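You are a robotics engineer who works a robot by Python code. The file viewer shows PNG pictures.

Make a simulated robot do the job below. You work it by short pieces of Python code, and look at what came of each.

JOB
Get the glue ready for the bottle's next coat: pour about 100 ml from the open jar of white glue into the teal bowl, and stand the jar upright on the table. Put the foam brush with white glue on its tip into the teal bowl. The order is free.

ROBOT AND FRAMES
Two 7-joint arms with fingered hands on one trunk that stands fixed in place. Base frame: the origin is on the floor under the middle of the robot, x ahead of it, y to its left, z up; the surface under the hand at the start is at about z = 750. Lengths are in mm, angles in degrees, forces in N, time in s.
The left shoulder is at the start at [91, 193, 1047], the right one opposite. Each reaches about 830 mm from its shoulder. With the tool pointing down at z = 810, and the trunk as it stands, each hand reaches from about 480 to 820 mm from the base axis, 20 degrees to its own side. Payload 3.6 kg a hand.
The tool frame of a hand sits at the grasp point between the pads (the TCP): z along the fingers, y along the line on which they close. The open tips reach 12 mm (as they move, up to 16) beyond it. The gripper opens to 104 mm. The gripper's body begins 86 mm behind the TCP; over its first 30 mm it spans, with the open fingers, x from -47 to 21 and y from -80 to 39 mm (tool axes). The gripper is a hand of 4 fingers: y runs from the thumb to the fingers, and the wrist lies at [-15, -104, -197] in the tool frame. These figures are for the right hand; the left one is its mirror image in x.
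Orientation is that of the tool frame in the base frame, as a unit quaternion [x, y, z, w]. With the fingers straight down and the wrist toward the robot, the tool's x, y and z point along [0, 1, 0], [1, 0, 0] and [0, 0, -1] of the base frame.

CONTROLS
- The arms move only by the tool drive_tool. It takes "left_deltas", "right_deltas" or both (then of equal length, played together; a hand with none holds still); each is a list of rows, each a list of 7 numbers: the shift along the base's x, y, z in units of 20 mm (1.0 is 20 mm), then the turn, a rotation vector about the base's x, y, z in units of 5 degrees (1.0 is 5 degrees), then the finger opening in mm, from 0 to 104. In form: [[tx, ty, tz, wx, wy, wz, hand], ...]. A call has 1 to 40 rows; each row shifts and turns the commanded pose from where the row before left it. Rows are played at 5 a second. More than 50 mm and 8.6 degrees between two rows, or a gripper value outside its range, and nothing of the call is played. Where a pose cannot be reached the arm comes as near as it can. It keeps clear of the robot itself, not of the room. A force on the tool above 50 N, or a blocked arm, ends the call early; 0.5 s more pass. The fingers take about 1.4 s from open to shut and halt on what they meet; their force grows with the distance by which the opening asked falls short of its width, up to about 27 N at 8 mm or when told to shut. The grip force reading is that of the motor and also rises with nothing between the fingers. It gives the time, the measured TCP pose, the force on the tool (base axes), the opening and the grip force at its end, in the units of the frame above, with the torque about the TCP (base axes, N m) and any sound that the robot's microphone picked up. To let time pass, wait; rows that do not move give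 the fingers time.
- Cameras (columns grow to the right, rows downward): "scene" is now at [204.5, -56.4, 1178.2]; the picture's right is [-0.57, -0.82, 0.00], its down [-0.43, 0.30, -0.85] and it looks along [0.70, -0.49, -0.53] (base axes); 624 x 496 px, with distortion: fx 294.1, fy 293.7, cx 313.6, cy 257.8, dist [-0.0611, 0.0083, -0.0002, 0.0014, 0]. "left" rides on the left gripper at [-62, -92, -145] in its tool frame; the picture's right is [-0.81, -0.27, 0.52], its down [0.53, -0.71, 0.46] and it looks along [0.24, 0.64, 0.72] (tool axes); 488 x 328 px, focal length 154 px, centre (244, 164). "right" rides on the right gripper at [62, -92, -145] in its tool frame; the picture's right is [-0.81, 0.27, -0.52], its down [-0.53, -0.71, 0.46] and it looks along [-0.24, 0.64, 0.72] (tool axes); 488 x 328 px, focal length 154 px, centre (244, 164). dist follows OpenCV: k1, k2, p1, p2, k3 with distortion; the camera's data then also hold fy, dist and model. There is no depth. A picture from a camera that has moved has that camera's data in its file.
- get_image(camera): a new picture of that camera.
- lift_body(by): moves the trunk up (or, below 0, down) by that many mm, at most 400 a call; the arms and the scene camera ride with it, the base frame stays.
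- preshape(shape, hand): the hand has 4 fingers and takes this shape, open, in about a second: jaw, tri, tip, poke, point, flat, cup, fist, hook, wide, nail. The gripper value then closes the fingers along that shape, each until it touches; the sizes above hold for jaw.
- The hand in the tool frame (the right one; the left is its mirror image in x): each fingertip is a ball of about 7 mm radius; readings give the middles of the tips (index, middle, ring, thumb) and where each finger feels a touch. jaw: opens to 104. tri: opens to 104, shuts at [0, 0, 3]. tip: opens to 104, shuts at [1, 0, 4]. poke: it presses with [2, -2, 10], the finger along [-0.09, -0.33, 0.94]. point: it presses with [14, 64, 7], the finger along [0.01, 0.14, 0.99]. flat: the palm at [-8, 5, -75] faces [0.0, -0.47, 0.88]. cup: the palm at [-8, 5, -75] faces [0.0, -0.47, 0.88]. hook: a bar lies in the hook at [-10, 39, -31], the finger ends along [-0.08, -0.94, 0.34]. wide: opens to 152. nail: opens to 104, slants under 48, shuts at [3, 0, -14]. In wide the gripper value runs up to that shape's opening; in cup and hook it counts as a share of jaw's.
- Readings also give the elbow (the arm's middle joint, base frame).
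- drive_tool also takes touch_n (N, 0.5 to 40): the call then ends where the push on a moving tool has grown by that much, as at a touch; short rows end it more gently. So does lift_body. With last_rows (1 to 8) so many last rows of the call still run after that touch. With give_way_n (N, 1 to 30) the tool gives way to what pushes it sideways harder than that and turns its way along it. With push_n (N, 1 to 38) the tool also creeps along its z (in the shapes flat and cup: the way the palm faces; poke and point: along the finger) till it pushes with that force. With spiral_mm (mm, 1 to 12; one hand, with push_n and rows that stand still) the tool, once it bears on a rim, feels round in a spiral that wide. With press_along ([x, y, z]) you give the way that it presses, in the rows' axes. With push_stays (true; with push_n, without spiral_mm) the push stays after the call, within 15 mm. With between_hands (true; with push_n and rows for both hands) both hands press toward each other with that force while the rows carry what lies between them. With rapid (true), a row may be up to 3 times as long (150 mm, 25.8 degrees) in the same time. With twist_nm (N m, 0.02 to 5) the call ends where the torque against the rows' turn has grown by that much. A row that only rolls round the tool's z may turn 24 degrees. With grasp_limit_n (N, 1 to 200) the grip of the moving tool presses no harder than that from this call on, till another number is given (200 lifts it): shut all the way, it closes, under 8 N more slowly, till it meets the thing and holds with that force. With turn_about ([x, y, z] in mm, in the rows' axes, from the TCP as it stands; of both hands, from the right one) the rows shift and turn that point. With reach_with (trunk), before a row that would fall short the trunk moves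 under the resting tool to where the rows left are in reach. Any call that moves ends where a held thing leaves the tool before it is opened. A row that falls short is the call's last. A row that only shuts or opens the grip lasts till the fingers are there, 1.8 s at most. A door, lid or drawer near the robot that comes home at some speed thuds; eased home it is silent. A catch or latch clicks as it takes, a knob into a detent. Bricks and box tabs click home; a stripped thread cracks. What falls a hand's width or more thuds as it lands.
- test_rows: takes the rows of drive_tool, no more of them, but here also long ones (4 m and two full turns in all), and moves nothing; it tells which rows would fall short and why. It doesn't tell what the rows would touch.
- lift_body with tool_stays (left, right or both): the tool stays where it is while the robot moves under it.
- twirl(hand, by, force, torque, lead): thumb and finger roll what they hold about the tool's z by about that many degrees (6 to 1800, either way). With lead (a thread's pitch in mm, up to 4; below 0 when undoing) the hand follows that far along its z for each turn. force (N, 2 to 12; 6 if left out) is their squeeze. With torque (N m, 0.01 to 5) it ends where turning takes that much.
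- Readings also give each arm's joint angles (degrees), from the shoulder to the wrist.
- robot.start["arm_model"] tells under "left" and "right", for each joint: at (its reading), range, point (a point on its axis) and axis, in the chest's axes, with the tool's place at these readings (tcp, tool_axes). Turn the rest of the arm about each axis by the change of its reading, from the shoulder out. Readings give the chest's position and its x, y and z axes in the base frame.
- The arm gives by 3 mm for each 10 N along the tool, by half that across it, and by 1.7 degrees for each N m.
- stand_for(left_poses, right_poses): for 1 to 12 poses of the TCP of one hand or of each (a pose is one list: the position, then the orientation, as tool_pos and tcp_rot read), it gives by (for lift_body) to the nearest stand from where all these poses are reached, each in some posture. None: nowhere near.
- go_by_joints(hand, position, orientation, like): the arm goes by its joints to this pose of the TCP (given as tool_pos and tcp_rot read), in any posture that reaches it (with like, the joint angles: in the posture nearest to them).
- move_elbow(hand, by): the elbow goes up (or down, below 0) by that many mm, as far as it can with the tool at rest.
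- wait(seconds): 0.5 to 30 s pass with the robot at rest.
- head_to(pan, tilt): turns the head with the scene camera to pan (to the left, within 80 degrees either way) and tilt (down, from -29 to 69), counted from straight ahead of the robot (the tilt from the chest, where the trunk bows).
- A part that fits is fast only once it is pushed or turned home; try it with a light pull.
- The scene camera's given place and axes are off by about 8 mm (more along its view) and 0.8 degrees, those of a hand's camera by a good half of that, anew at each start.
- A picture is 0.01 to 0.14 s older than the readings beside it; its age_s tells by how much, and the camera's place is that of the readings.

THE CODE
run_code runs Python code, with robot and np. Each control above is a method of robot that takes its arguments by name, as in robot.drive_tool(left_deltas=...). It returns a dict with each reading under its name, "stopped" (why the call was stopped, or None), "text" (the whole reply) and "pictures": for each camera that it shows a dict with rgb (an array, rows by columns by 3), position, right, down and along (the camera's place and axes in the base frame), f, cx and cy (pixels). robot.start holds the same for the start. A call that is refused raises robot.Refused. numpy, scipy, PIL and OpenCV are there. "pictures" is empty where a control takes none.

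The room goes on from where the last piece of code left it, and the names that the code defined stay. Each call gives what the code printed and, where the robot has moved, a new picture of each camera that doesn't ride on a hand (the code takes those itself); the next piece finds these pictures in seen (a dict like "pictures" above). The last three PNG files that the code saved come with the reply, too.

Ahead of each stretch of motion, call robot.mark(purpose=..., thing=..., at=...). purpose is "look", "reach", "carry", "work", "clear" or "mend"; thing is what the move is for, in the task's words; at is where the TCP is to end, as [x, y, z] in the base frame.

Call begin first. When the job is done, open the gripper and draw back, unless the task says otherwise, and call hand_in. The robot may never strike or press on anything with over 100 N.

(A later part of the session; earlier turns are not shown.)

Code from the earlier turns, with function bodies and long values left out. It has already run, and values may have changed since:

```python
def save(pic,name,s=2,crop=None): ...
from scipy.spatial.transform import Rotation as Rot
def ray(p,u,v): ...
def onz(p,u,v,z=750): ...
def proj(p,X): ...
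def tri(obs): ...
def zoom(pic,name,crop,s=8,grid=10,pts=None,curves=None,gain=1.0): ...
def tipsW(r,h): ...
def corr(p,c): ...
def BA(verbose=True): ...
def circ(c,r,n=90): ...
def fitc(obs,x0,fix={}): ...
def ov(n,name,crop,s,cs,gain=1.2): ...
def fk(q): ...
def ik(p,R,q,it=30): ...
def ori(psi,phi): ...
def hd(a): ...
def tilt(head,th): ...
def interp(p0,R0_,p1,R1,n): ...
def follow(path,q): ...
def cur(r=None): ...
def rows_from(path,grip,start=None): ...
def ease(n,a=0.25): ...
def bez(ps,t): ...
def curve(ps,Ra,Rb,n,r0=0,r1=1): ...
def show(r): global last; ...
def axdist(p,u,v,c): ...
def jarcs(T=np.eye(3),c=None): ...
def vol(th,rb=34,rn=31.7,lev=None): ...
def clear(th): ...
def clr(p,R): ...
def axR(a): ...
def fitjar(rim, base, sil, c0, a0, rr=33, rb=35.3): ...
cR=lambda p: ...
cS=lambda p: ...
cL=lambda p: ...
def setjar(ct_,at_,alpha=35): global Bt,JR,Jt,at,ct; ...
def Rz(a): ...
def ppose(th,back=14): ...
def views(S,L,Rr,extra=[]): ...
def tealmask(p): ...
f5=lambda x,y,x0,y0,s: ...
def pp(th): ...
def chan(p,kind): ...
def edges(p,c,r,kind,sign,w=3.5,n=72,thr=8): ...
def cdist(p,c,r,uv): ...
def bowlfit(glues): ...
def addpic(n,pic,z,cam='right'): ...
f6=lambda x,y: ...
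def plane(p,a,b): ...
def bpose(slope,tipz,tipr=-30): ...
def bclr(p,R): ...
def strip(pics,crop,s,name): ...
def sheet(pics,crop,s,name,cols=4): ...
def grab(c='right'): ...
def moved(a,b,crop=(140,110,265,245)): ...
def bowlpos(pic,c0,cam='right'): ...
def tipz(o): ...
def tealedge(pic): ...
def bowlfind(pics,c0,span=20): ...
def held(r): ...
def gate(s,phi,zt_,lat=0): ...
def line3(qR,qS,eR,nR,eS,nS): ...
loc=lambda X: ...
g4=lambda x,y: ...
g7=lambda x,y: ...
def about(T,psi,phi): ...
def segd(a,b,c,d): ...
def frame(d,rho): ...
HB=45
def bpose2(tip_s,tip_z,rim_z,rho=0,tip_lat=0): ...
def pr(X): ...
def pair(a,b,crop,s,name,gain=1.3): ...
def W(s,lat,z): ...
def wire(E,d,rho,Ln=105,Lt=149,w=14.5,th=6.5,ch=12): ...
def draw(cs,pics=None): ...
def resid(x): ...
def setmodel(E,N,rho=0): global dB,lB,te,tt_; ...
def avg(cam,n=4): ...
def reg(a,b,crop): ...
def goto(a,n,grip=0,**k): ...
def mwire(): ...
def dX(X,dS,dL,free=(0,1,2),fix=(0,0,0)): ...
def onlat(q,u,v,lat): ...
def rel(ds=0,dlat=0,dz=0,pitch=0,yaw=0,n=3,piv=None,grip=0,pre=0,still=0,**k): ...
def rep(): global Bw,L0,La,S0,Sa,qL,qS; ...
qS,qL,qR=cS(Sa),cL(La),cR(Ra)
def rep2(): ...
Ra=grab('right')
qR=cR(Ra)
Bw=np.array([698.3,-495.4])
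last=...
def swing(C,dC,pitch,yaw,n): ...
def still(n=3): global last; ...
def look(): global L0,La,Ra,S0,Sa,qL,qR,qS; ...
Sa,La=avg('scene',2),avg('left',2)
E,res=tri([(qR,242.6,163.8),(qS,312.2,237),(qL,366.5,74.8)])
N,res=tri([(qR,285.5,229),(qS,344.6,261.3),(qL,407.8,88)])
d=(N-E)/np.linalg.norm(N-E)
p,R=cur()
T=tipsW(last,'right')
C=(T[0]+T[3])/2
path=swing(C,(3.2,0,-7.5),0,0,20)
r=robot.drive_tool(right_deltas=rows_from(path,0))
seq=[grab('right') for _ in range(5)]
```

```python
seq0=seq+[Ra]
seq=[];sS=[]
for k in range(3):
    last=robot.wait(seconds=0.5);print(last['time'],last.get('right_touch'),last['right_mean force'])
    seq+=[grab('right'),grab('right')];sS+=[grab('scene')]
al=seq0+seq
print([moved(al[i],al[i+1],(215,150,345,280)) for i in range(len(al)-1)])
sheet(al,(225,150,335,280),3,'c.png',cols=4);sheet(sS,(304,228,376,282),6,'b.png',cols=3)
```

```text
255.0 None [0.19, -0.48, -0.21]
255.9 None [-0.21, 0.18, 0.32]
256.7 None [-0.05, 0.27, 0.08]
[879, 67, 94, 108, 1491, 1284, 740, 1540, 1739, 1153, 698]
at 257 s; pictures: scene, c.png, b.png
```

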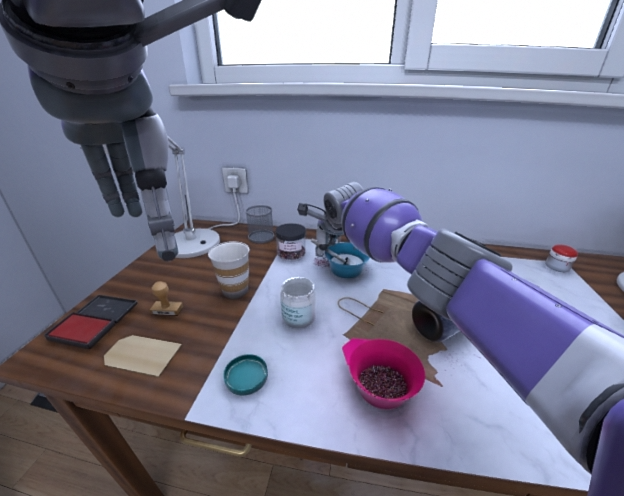

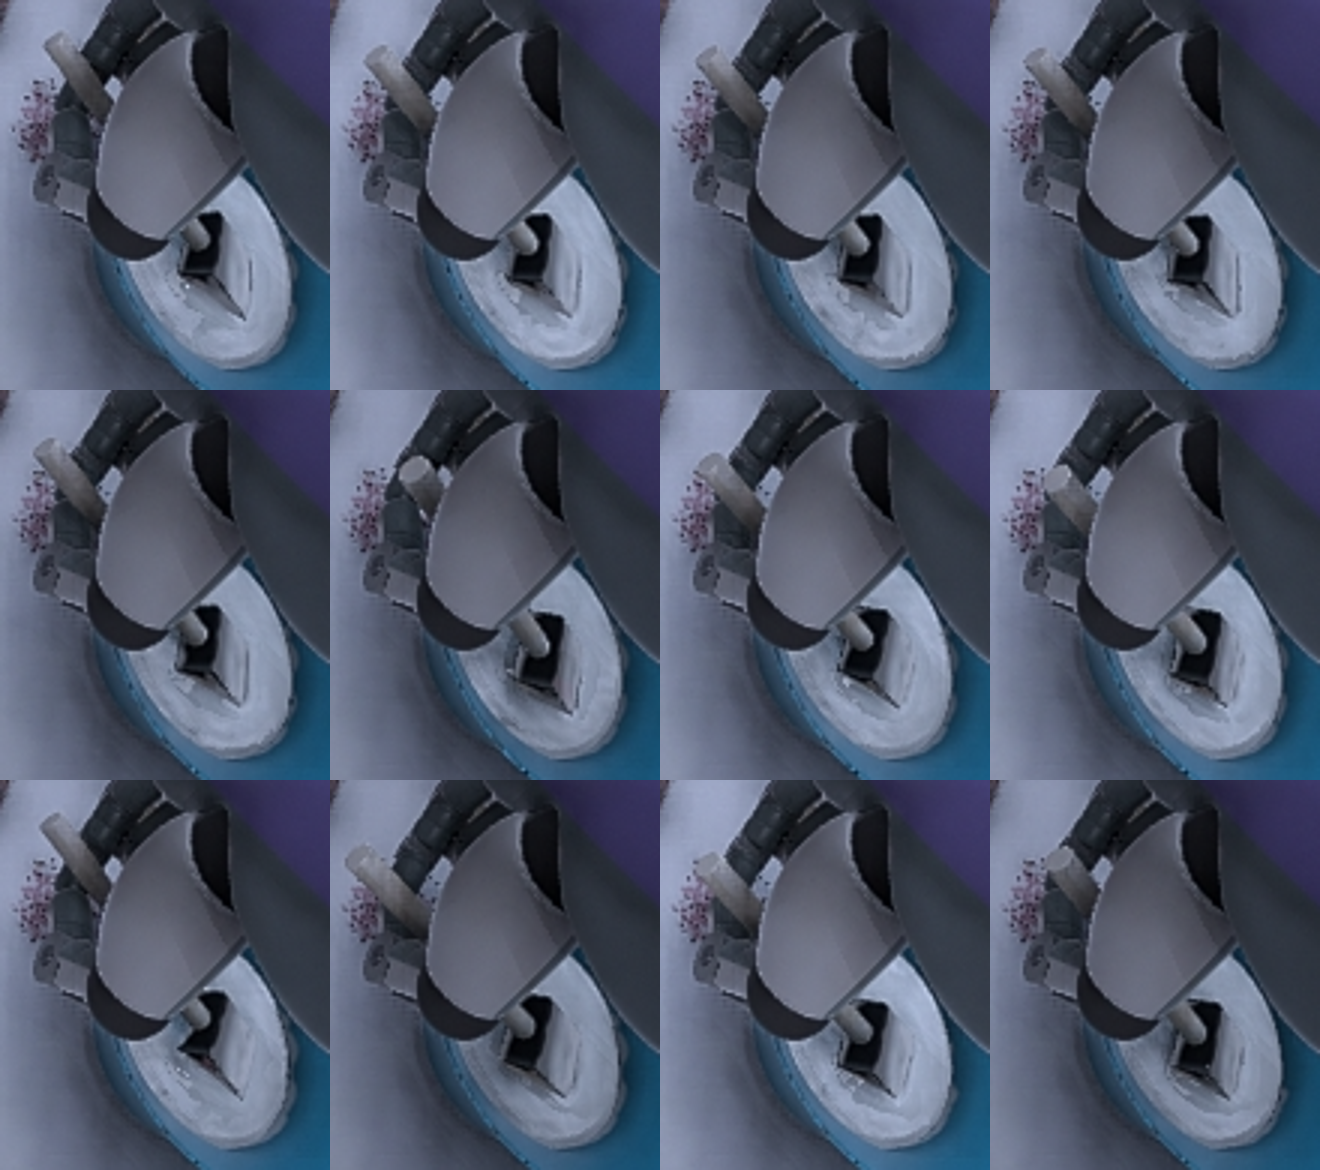

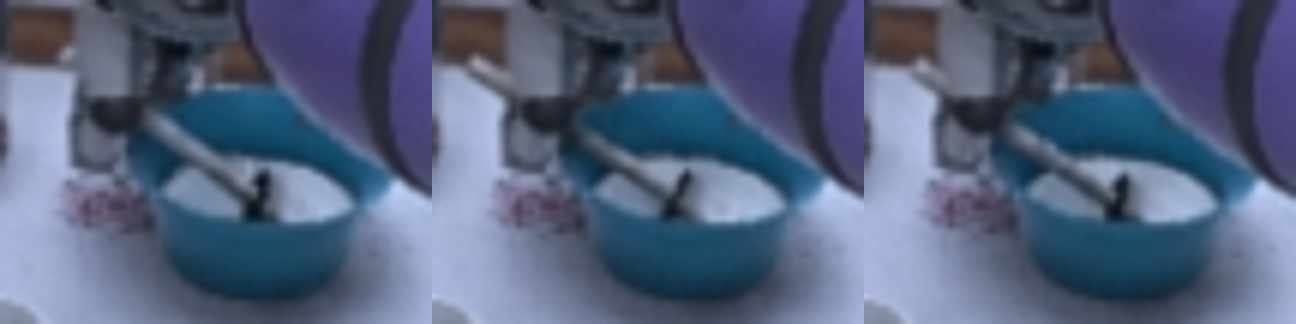

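```python
qR=cR(seq0[2])
E,res=tri([(qR,240,168.3),(qS,310.3,240.6),(qL,364.5,77.8)]);print('end',loc(E),res)
N,res=tri([(qR,291,231.7),(qS,344.8,261.4),(qL,407.6,88.2)]);print('neck',loc(N),res,np.linalg.norm(E-N))
d=(N-E)/np.linalg.norm(N-E);print('slant on rim',np.degrees(np.arcsin(-d[2])),'tip',loc(E+149*d),[loc(E+t*d) for t in (20,30,40,50)])
p,R=cur();T=tipsW(last,'right');C=(T[0]+T[3])/2
path=swing(C,(-2.5,0,11),0,0,6);path+=[path[-1]]*6
robot.mark(purpose='mend',thing='foam brush with white glue on its tip',at=[float(x) for x in path[-1][0]])
r=robot.drive_tool(right_deltas=rows_from(path,0));show(r)
seq=[grab('right') for _ in range(8)];print([moved(seq[i],seq[i+1],(215,150,345,280)) for i in range(7)],[s['age_s'] for s in seq])
look();print([loc(t) for t in tipsW(last,'right')])
```

```text
end [ 97.2  -4.  831.2] [array([-0.7, -2. ]), array([ 0. , -0.7]), array([0.6, 1.1])]
neck [  4.   -9.4 780.9] [array([-0.1, -0.4]), array([ 0.1, -0.4]), array([-0.1,  0.5])] 106.04302580612189
slant on rim 28.299158000927918 tip [-33.8 -11.5 760.5] [array([ 79.6,  -5. , 821.7]), array([ 70.8,  -5.5, 817. ]), array([ 62. ,  -6. , 812.2]), array([ 53.2,  -6.5, 807.5])]
rows 12 max mm 2.3 deg 0.0
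{'stopped': None, 'time': 259.6, 'right_tool_pos': [749.6, -439.3, 800.5], 'right_tcp_rot': [0.894, 0.436, 0.101, -0.038], 'right_wrist_force': [-0.1, 0.6, -1.2], 'right_mean force': [-0.05, 0.04, -0.02], 'right_ft_torque': [-0.03, 0.01, 0.01], 'right_grip_width': 0.0, 'right_finger_force': 7.0, 'right_shape': 'nail', 'right_fingertips': [[3.7, 4.4, -15.2], [-9.1, -3.4, -59.0], [-25.2, -4.0, -65.8], [3.1, -6.8, -18.1]], 'right_touch': [None, [-5.4, -1.2, -32.2], None, None], 'right_joint angles': [108.2, 37.7, -55.1, 36.9, 49.6, -55.1, 40.3], 'right_elbow': [343.7, -365.1, 984.7], 'chest position': [74.3, 0.6, 1058.9]}
["right joints allow a turn about the tool's z of: [20.0, -30.0]"]
[1472, 1250, 716, 1096, 800, 844, 1298] [0.104, 0.084, 0.108, 0.088, 0.105, 0.085, 0.098, 0.098]
[array([ 76.8,   0.6, 816.2]), array([ 54.1,  -5.3, 856.1]), array([ 36.9,  -3.9, 859.3]), array([ 74.3, -10.4, 818.7])]
at 261 s; pictures: scene, a.png, b.png, c.png
```

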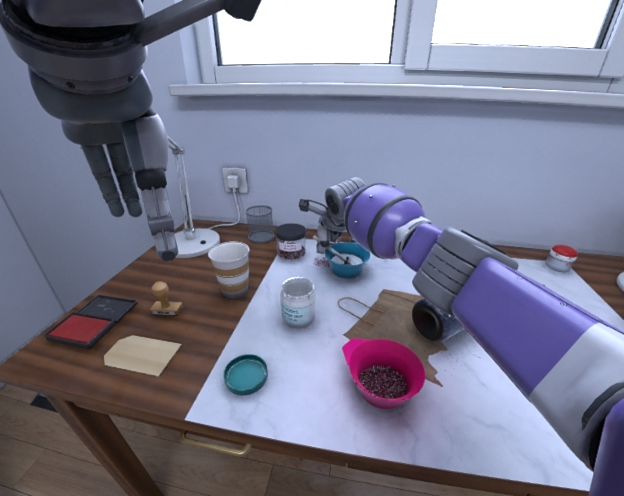

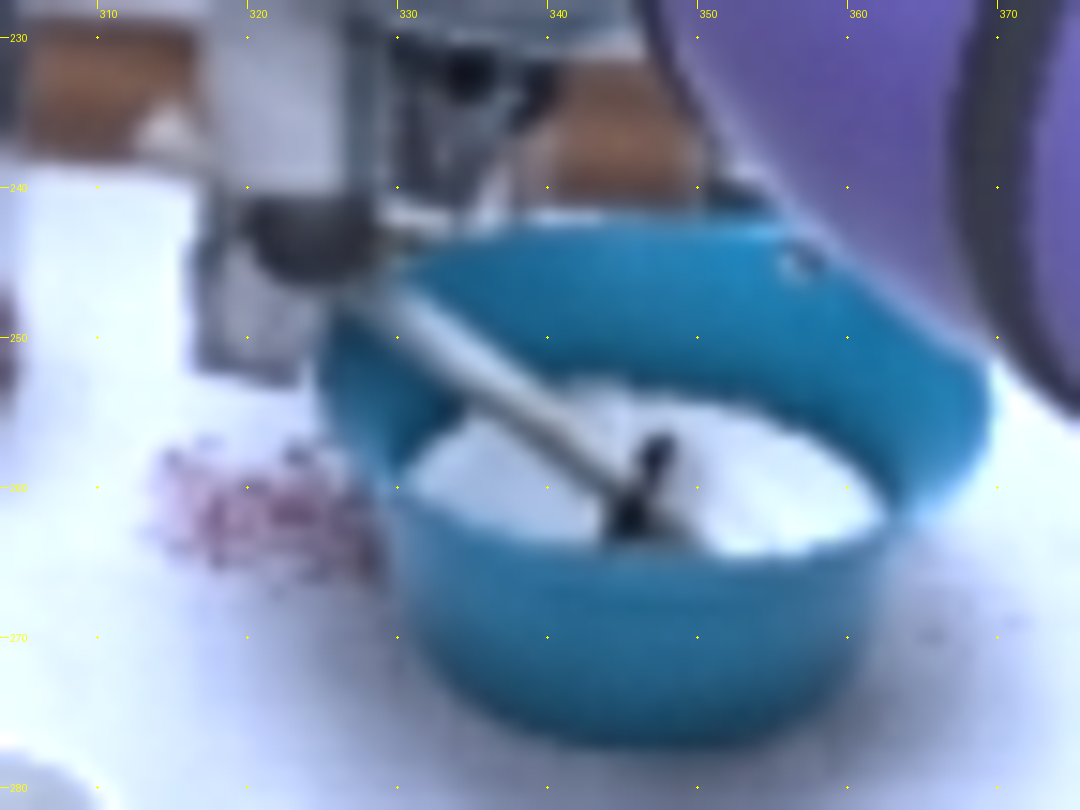

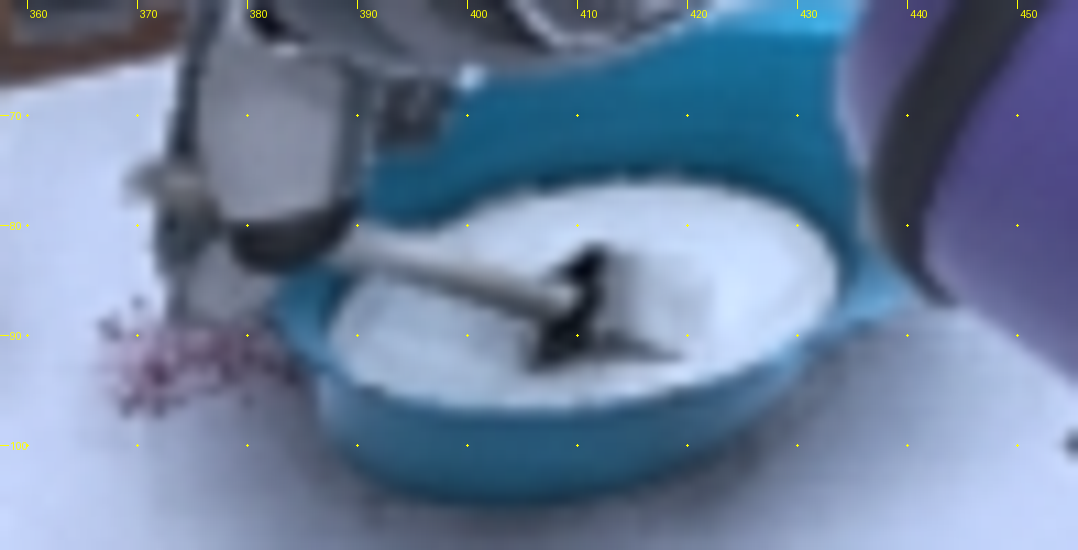

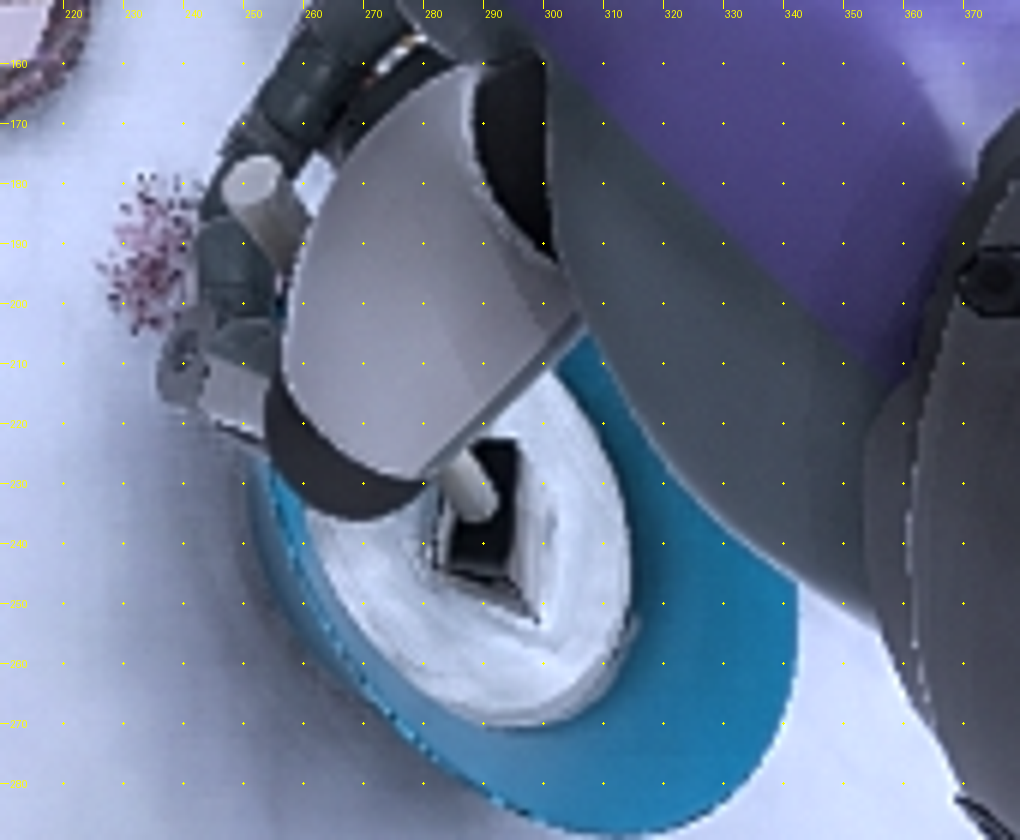

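```python
seqA=seq+[Ra]
seq=[]
for k in range(2):
    last=robot.wait(seconds=0.5);print(last['time'],last.get('right_touch'),last['right_mean force'])
    seq+=[grab('right') for _ in range(6)]
al=seqA+seq
print([moved(al[i],al[i+1],(215,150,345,280)) for i in range(len(al)-1)])
sheet(al,(225,150,335,280),2,'c.png',cols=7)
```

```text
263.9 None [-0.36, -0.06, -0.29]
265.1 None [0.24, -0.34, 0.12]
[1472, 1250, 716, 1096, 800, 844, 1298, 1233, 997, 883, 720, 1350, 1400, 1125, 1096, 1357, 361, 642, 1330, 1189]
at 266 s; pictures: scene, c.png
```

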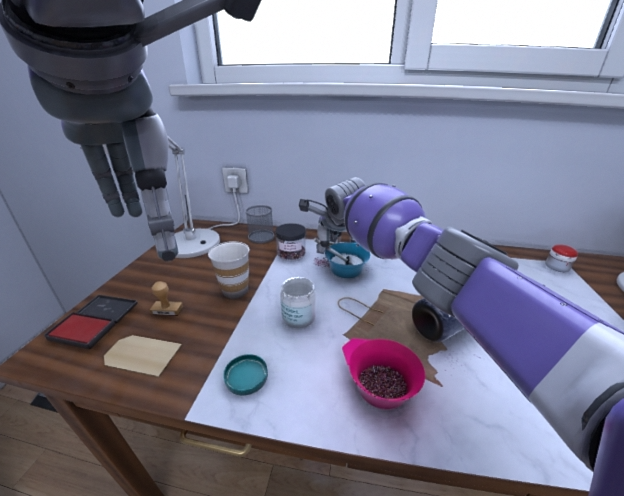

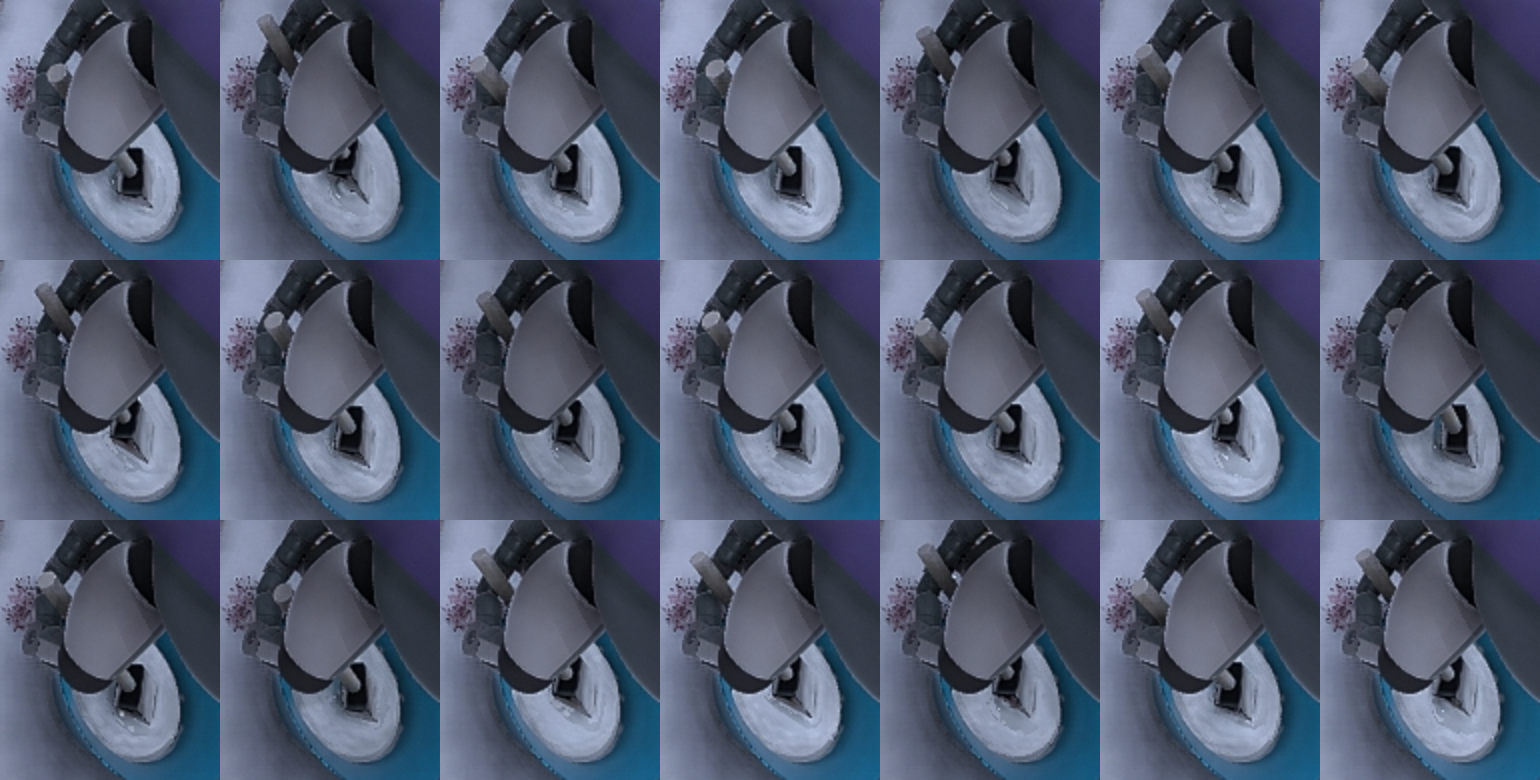

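```python
p,R=cur();T=tipsW(last,'right');C=(T[0]+T[3])/2
path=swing(C,(-1,1,0),-25,-9,10);path+=[path[-1]]*4
print(robot.test_rows(right_deltas=rows_from(path,0))['text'][:200])
robot.mark(purpose='mend',thing='foam brush with white glue on its tip',at=[float(x) for x in path[-1][0]])
r=robot.drive_tool(right_deltas=rows_from(path,0),touch_n=3);show(r)
seq=[grab('right') for _ in range(8)];print([moved(seq[i],seq[i+1],(215,150,345,280)) for i in range(7)],[s['age_s'] for s in seq])
look();print([loc(t) for t in tipsW(last,'right')])
```

```text
rows 14 max mm 0.8 deg 3.3
every row is in reach
right fingertips at the last pose, as now bent (base frame): [[753.0, -444.0, 816.0], [720.0, -462.0, 843.0], [706.0, -473.0, 837.0], [744.0, -437.0, 817.0]]
rows 14 max mm 0.8 deg 3.3
{'stopped': None, 'time': 270.9, 'right_tool_pos': [755.3, -438.3, 802.7], 'right_tcp_rot': [0.882, 0.348, 0.307, -0.085], 'right_wrist_force': [0.2, 0.5, -0.8], 'right_mean force': [-0.1, 0.03, -0.21], 'right_ft_torque': [0.0, -0.03, 0.02], 'right_grip_width': 0.0, 'right_finger_force': 5.9, 'right_shape': 'nail', 'right_fingertips': [[3.7, 4.4, -15.2], [-9.1, -3.4, -59.0], [-25.2, -4.0, -65.8], [3.5, -6.6, -16.7]], 'right_touch': [None, [-10.2, -1.0, -32.5], None, None], 'right_joint angles': [93.4, 47.2, -45.8, 54.7, 49.4, -40.4, 63.8], 'right_elbow': [292.4, -408.5, 944.2], 'chest position': [74.3, 0.6, 1058.9]}
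["right joints allow a turn about the tool's z of: [50.0, -20.0]"]
[0, 0, 0, 0, 0, 0, 0] [0.102, 0.102, 0.102, 0.102, 0.102, 0.102, 0.102, 0.102]
[array([ 74.3,   3.1, 817.3]), array([ 38.3,  -8.5, 844.1]), array([ 21.4,  -9.7, 839.8]), array([ 73.9,  -8. , 817.7])]
at 271 s; pictures: scene, a.png, b.png, c.png
```

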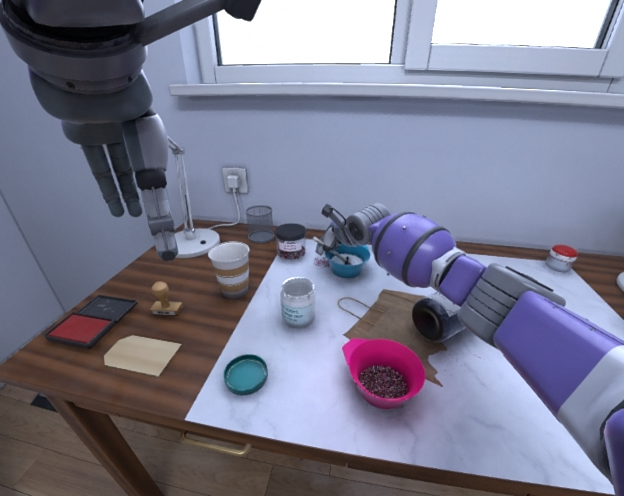

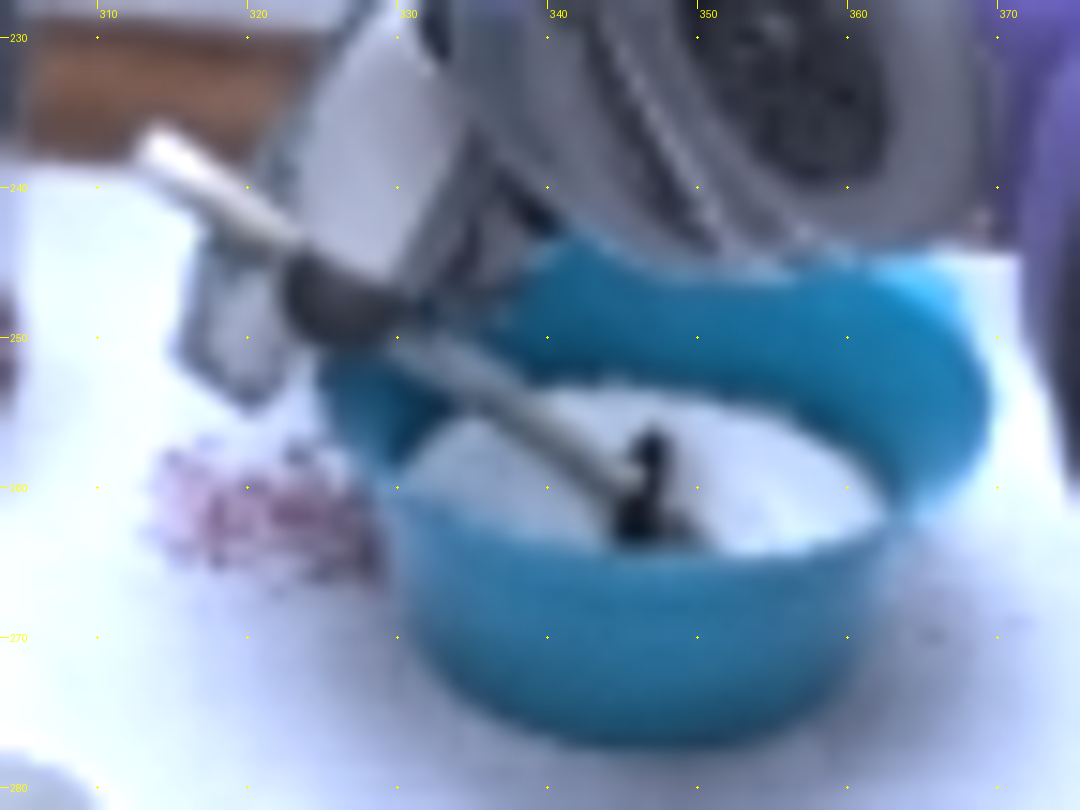

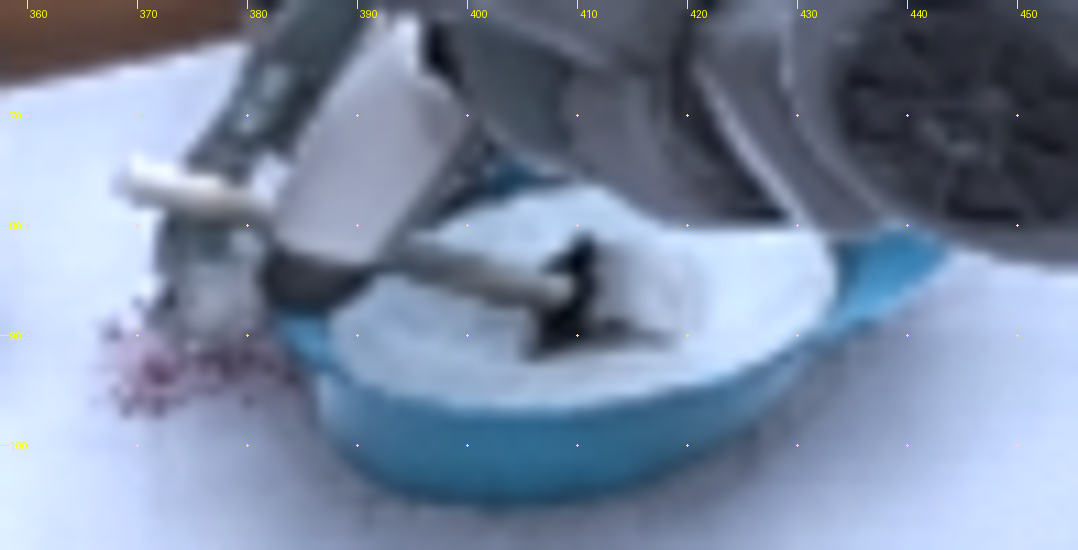

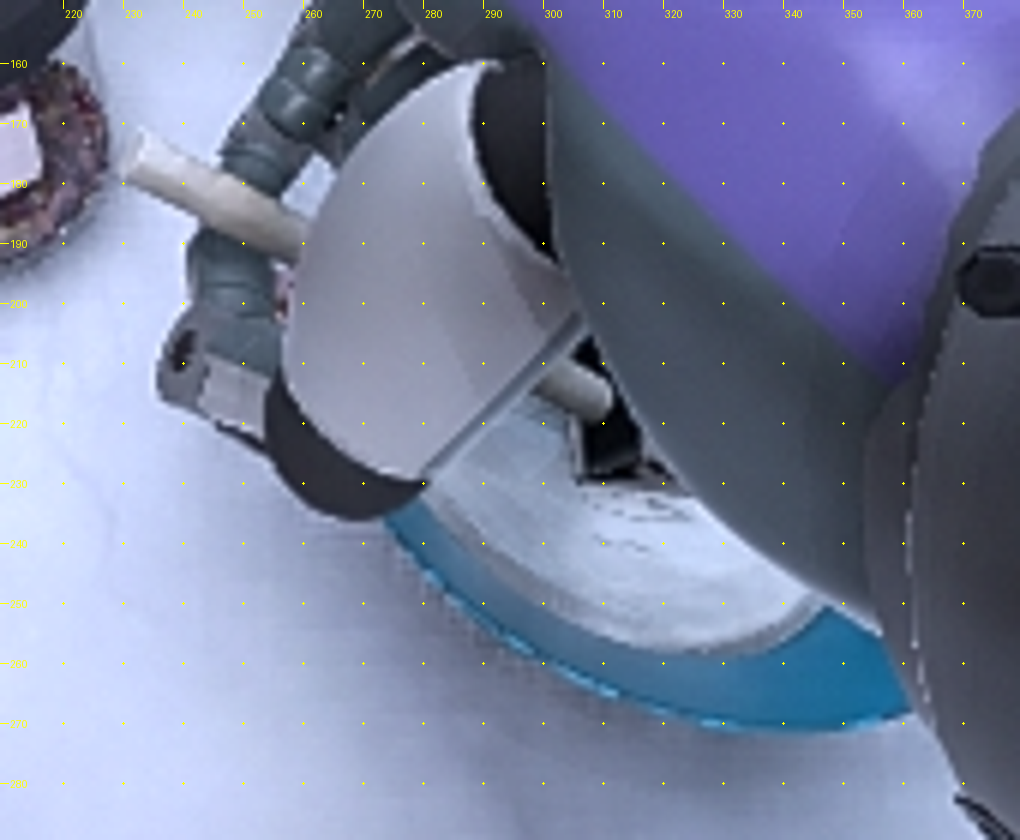

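```python
E,res=tri([(qR,231.5,175.5),(qS,313,236.8),(qL,368.3,75.8)]);print('end',loc(E),res)
N,res=tri([(qR,309,216.5),(qS,346,260.8),(qL,408.8,86.6)]);print('neck',loc(N),res,np.linalg.norm(E-N))
d=(N-E)/np.linalg.norm(N-E);print('slant',np.degrees(np.arcsin(-d[2])),'tip',loc(E+149*d),[loc(E+t*d) for t in (20,30,40,50)])
bR=bowlpos(Ra,Bw)[0];print('bowl R',loc(np.r_[bR,0]),'S',loc(np.r_[bowlpos(Sa,Bw,'scene')[0],0]),'L',loc(np.r_[bowlpos(La,Bw,'left')[0],0]))
print('neck by R',[loc(onz(qR,309,216.5,z)) for z in (776,779,782)],'by S',[loc(onz(qS,346,260.8,z)) for z in (776,779,782)],'by L',[loc(onz(qL,408.8,86.6,z)) for z in (776,779,782)])
# waterline of the foam's top face and glue edge
for nm,q,pts in [('S',qS,[(330.3,260),(362.5,261.5),(346,253.6)]),('L',qL,[(387.6,90),(433.5,84),(421,86.5)]),('R',qR,[(325,258.6),(300,251),(345,252)])]:
    print(nm,[loc(onz(q,u,v,773)) for u,v in pts])
draw(wire(E,d,0),(Sa,La,Ra))
```

```text
end [ 89.2  -7.1 841.7] [array([-1.4, -1.1]), array([0.2, 0.3]), array([0.5, 0. ])]
neck [  1.1  -0.4 777.8] [array([-0.9, -0.3]), array([ 0.2, -0.4]), array([0.2, 0.5])] 109.12780463030472
slant 35.874412374017304 tip [-31.2   2.  754.4] [array([ 73.1,  -5.9, 830. ]), array([ 65. ,  -5.3, 824.1]), array([ 56.9,  -4.7, 818.3]), array([ 48.8,  -4. , 812.4])]
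bowl R [-2.6 -0.6  0. ] S [0.8 0.8 0. ] L [0.9 0.9 0. ]
neck by R [array([ -0.5,   0.4, 776. ]), array([  0.3,  -1.4, 779. ]), array([  1.1,  -3.1, 782. ])] by S [array([  1.5,   0.2, 776. ]), array([  1.3,  -4.7, 779. ]), array([  1.1,  -9.5, 782. ])] by L [array([  1.3,   3.3, 776. ]), array([  1.7,   0.1, 779. ]), array([  2.1,  -3.2, 782. ])]
S [array([ 43.5,   1.2, 773. ]), array([-41.9,   9.9, 773. ]), array([  4.9,  43.1, 773. ])]
L [array([ 43.8,   4. , 773. ]), array([-43.1,   4.3, 773. ]), array([-21.7,   1.1, 773. ])]
R [array([-13.5, -41.9, 773. ]), array([ 10.7, -39.8, 773. ]), array([-34.1, -31.4, 773. ])]
at 271 s; pictures: a.png, b.png, c.png
```

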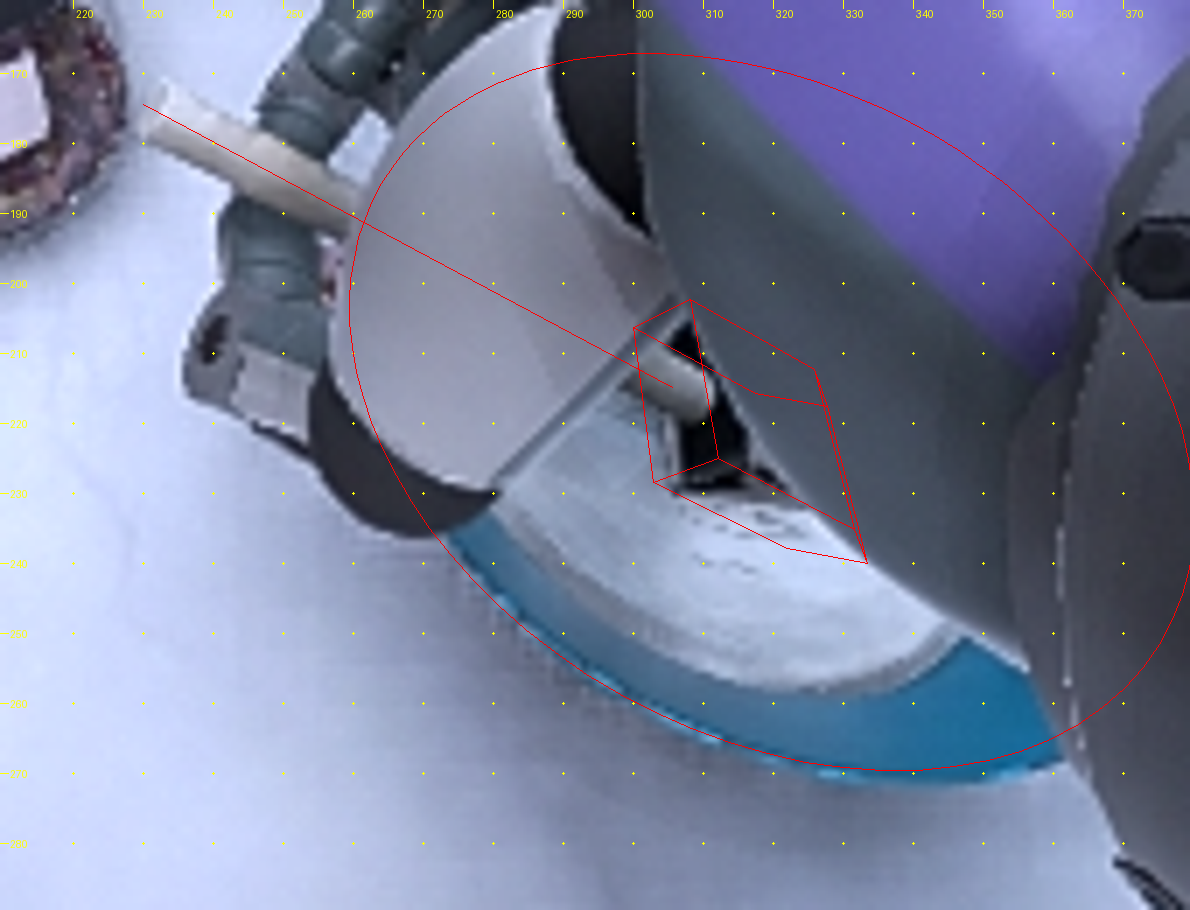

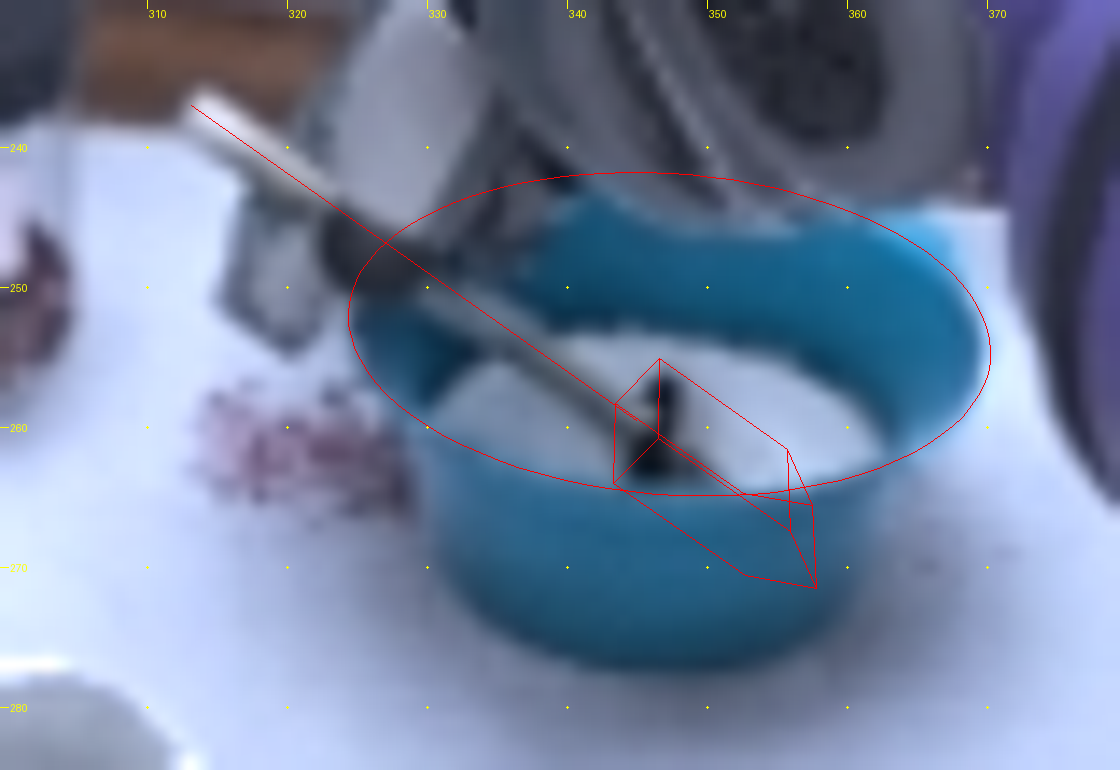

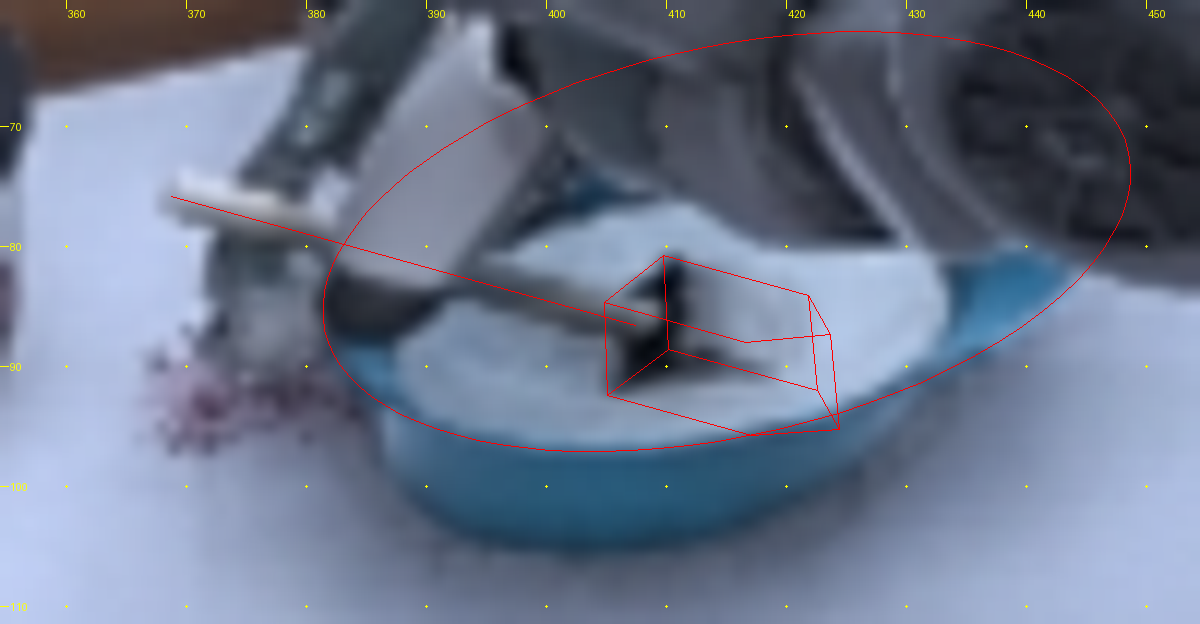

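```python
p,R=cur();T=tipsW(last,'right');C=(T[0]+T[3])/2
ax=np.array([-np.cos(np.radians(32)),0,-np.sin(np.radians(32))]);nn=np.array([np.sin(np.radians(32)),0,-np.cos(np.radians(32))])
def vec(v): return hd(HB)*v[0]+hd(HB-90)*v[1]+np.array([0,0,v[2]])
path=[];n=28
for t,u in zip(ease(n),np.linspace(0,1,n+1)[1:]):
    Q=(Rot.from_rotvec([0,0,np.radians(9*t)])*Rot.from_rotvec(-hd(HB-90)*np.radians(25*t))).as_matrix()
    dv=ax*(1.2*min(1,u*5)+4.3*t)+nn*4.5*t**1.5+np.array([0,1.5*t,0])
    path.append((C+vec(dv)+Q@(p-C),Q@R))
print(loc(C),loc(C+vec(dv)))
robot.mark(purpose='mend',thing='foam brush with white glue on its tip',at=[float(x) for x in path[-1][0]])
r=robot.drive_tool(right_deltas=rows_from(path,0),touch_n=3);show(r)
seq=[grab('right') for _ in range(8)];print([moved(seq[i],seq[i+1],(215,150,345,280)) for i in range(7)],[s['age_s'] for s in seq])
look();print([loc(t) for t in tipsW(last,'right')])
```

```text
[ 74.1  -2.5 817.5] [ 71.8  -1.  810.8]
rows 28 max mm 0.6 deg 1.2
{'stopped': None, 'time': 276.9, 'right_tool_pos': [751.7, -444.9, 793.8], 'right_tcp_rot': [0.888, 0.445, 0.112, -0.009], 'right_wrist_force': [0.0, 0.0, 0.2], 'right_ft_torque': [0.01, 0.01, 0.0], 'right_grip_width': 0.0, 'right_finger_force': 5.8, 'right_shape': 'nail', 'right_fingertips': [[3.7, 4.4, -15.2], [-9.1, -3.4, -59.0], [-25.2, -4.0, -65.8], [3.5, -6.6, -16.7]], 'right_joint angles': [105.4, 40.3, -56.1, 42.7, 46.8, -52.2, 44.0], 'right_elbow': [334.5, -377.0, 973.6], 'chest position': [74.4, 0.6, 1058.7]}
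["right joints allow a turn about the tool's z of: [30.0, -30.0]"]
[1267, 617, 1030, 645, 797, 275, 30] [0.089, 0.089, 0.089, 0.113, 0.103, 0.093, 0.106, 0.106]
[array([ 74.3,   5. , 809.8]), array([ 51.4,  -3.1, 849.1]), array([ 34.3,  -1.7, 852.4]), array([ 72.3,  -5.9, 810.2])]
at 278 s; pictures: scene, a.png, b.png, c.png
```

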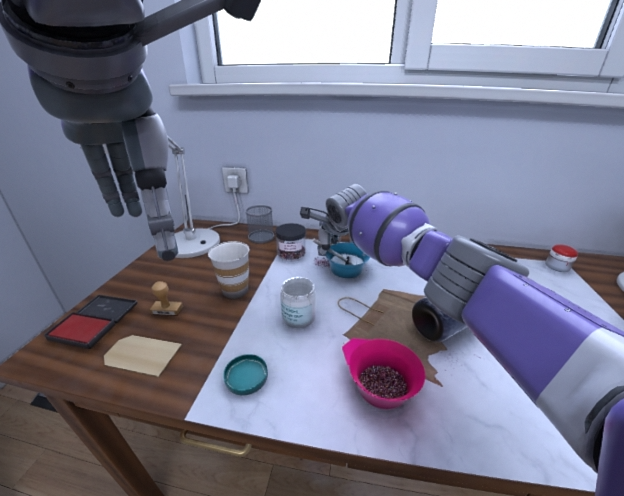

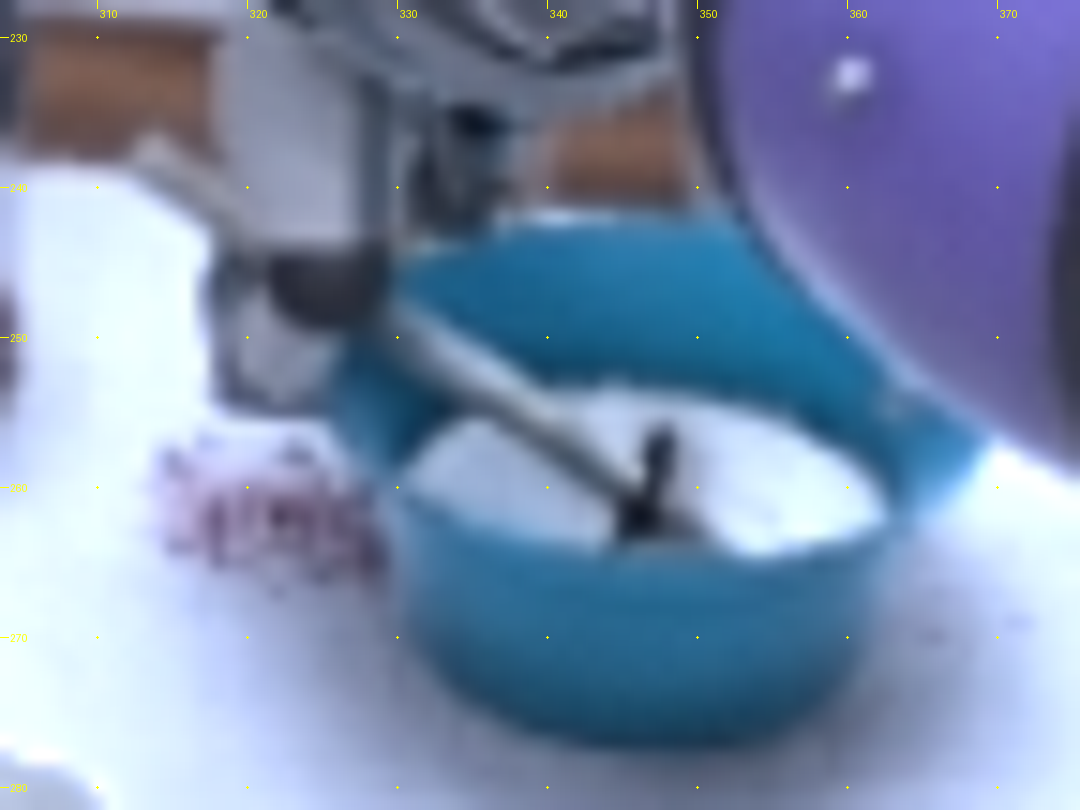

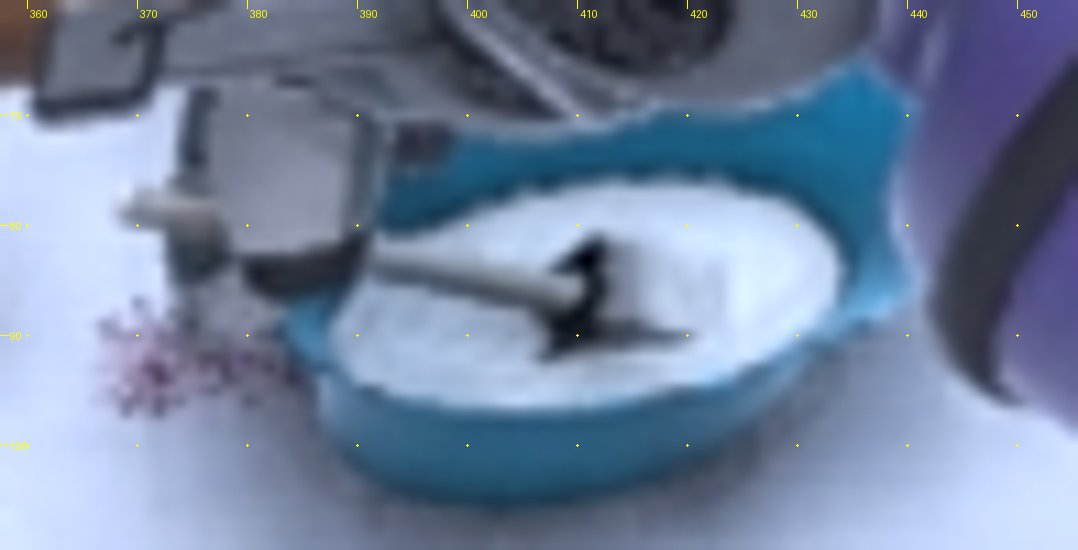

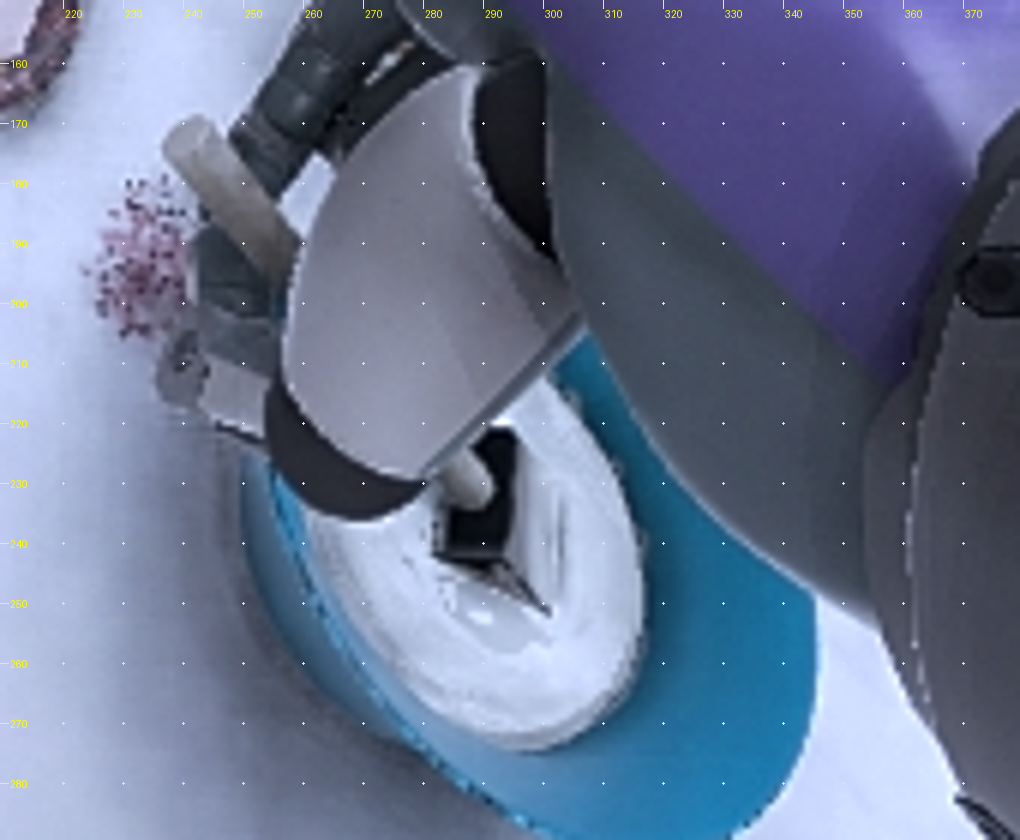

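```python
p,R=cur();T=tipsW(last,'right');C=(T[0]+T[3])/2
path=swing(C,(1,-1,7.5),-25,-8,10);path+=[path[-1]]*4
pe,Re=path[-1]
path+=[(pe+vec([10,0,3])*t,Re) for t in ease(12)]
robot.mark(purpose='mend',thing='foam brush with white glue on its tip',at=[float(x) for x in path[-1][0]])
r=robot.drive_tool(right_deltas=rows_from(path,0),touch_n=3);show(r)
seq=[grab('right') for _ in range(8)];print([moved(seq[i],seq[i+1],(215,150,345,280)) for i in range(7)],[s['age_s'] for s in seq])
look();print([loc(t) for t in tipsW(last,'right')])
```

```text
rows 26 max mm 1.5 deg 3.2
{'stopped': None, 'time': 283.7, 'right_tool_pos': [761.6, -433.8, 805.7], 'right_tcp_rot': [0.876, 0.358, 0.32, -0.055], 'right_wrist_force': [0.2, -0.2, -0.6], 'right_ft_torque': [-0.01, -0.01, 0.02], 'right_grip_width': 0.0, 'right_finger_force': 6.1, 'right_shape': 'nail', 'right_fingertips': [[3.7, 4.4, -15.2], [-9.1, -3.4, -59.0], [-25.2, -4.0, -65.8], [3.5, -6.6, -16.7]], 'right_joint angles': [93.6, 47.6, -48.8, 56.6, 44.6, -37.3, 68.9], 'right_elbow': [291.7, -407.3, 943.3], 'chest position': [74.3, 0.6, 1059.0]}
["right joints allow a turn about the tool's z of: [50.0, -20.0]"]
[2, 0, 84, 0, 21, 0, 1] [0.097, 0.11, 0.1, 0.08, 0.104, 0.084, 0.107, 0.097]
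[array([ 81.9,   3.3, 820.5]), array([ 45.9, -10. , 846.4]), array([ 29. , -10.9, 842. ]), array([ 81.5,  -7.8, 820.1])]
at 284 s; pictures: scene, a.png, b.png, c.png
```

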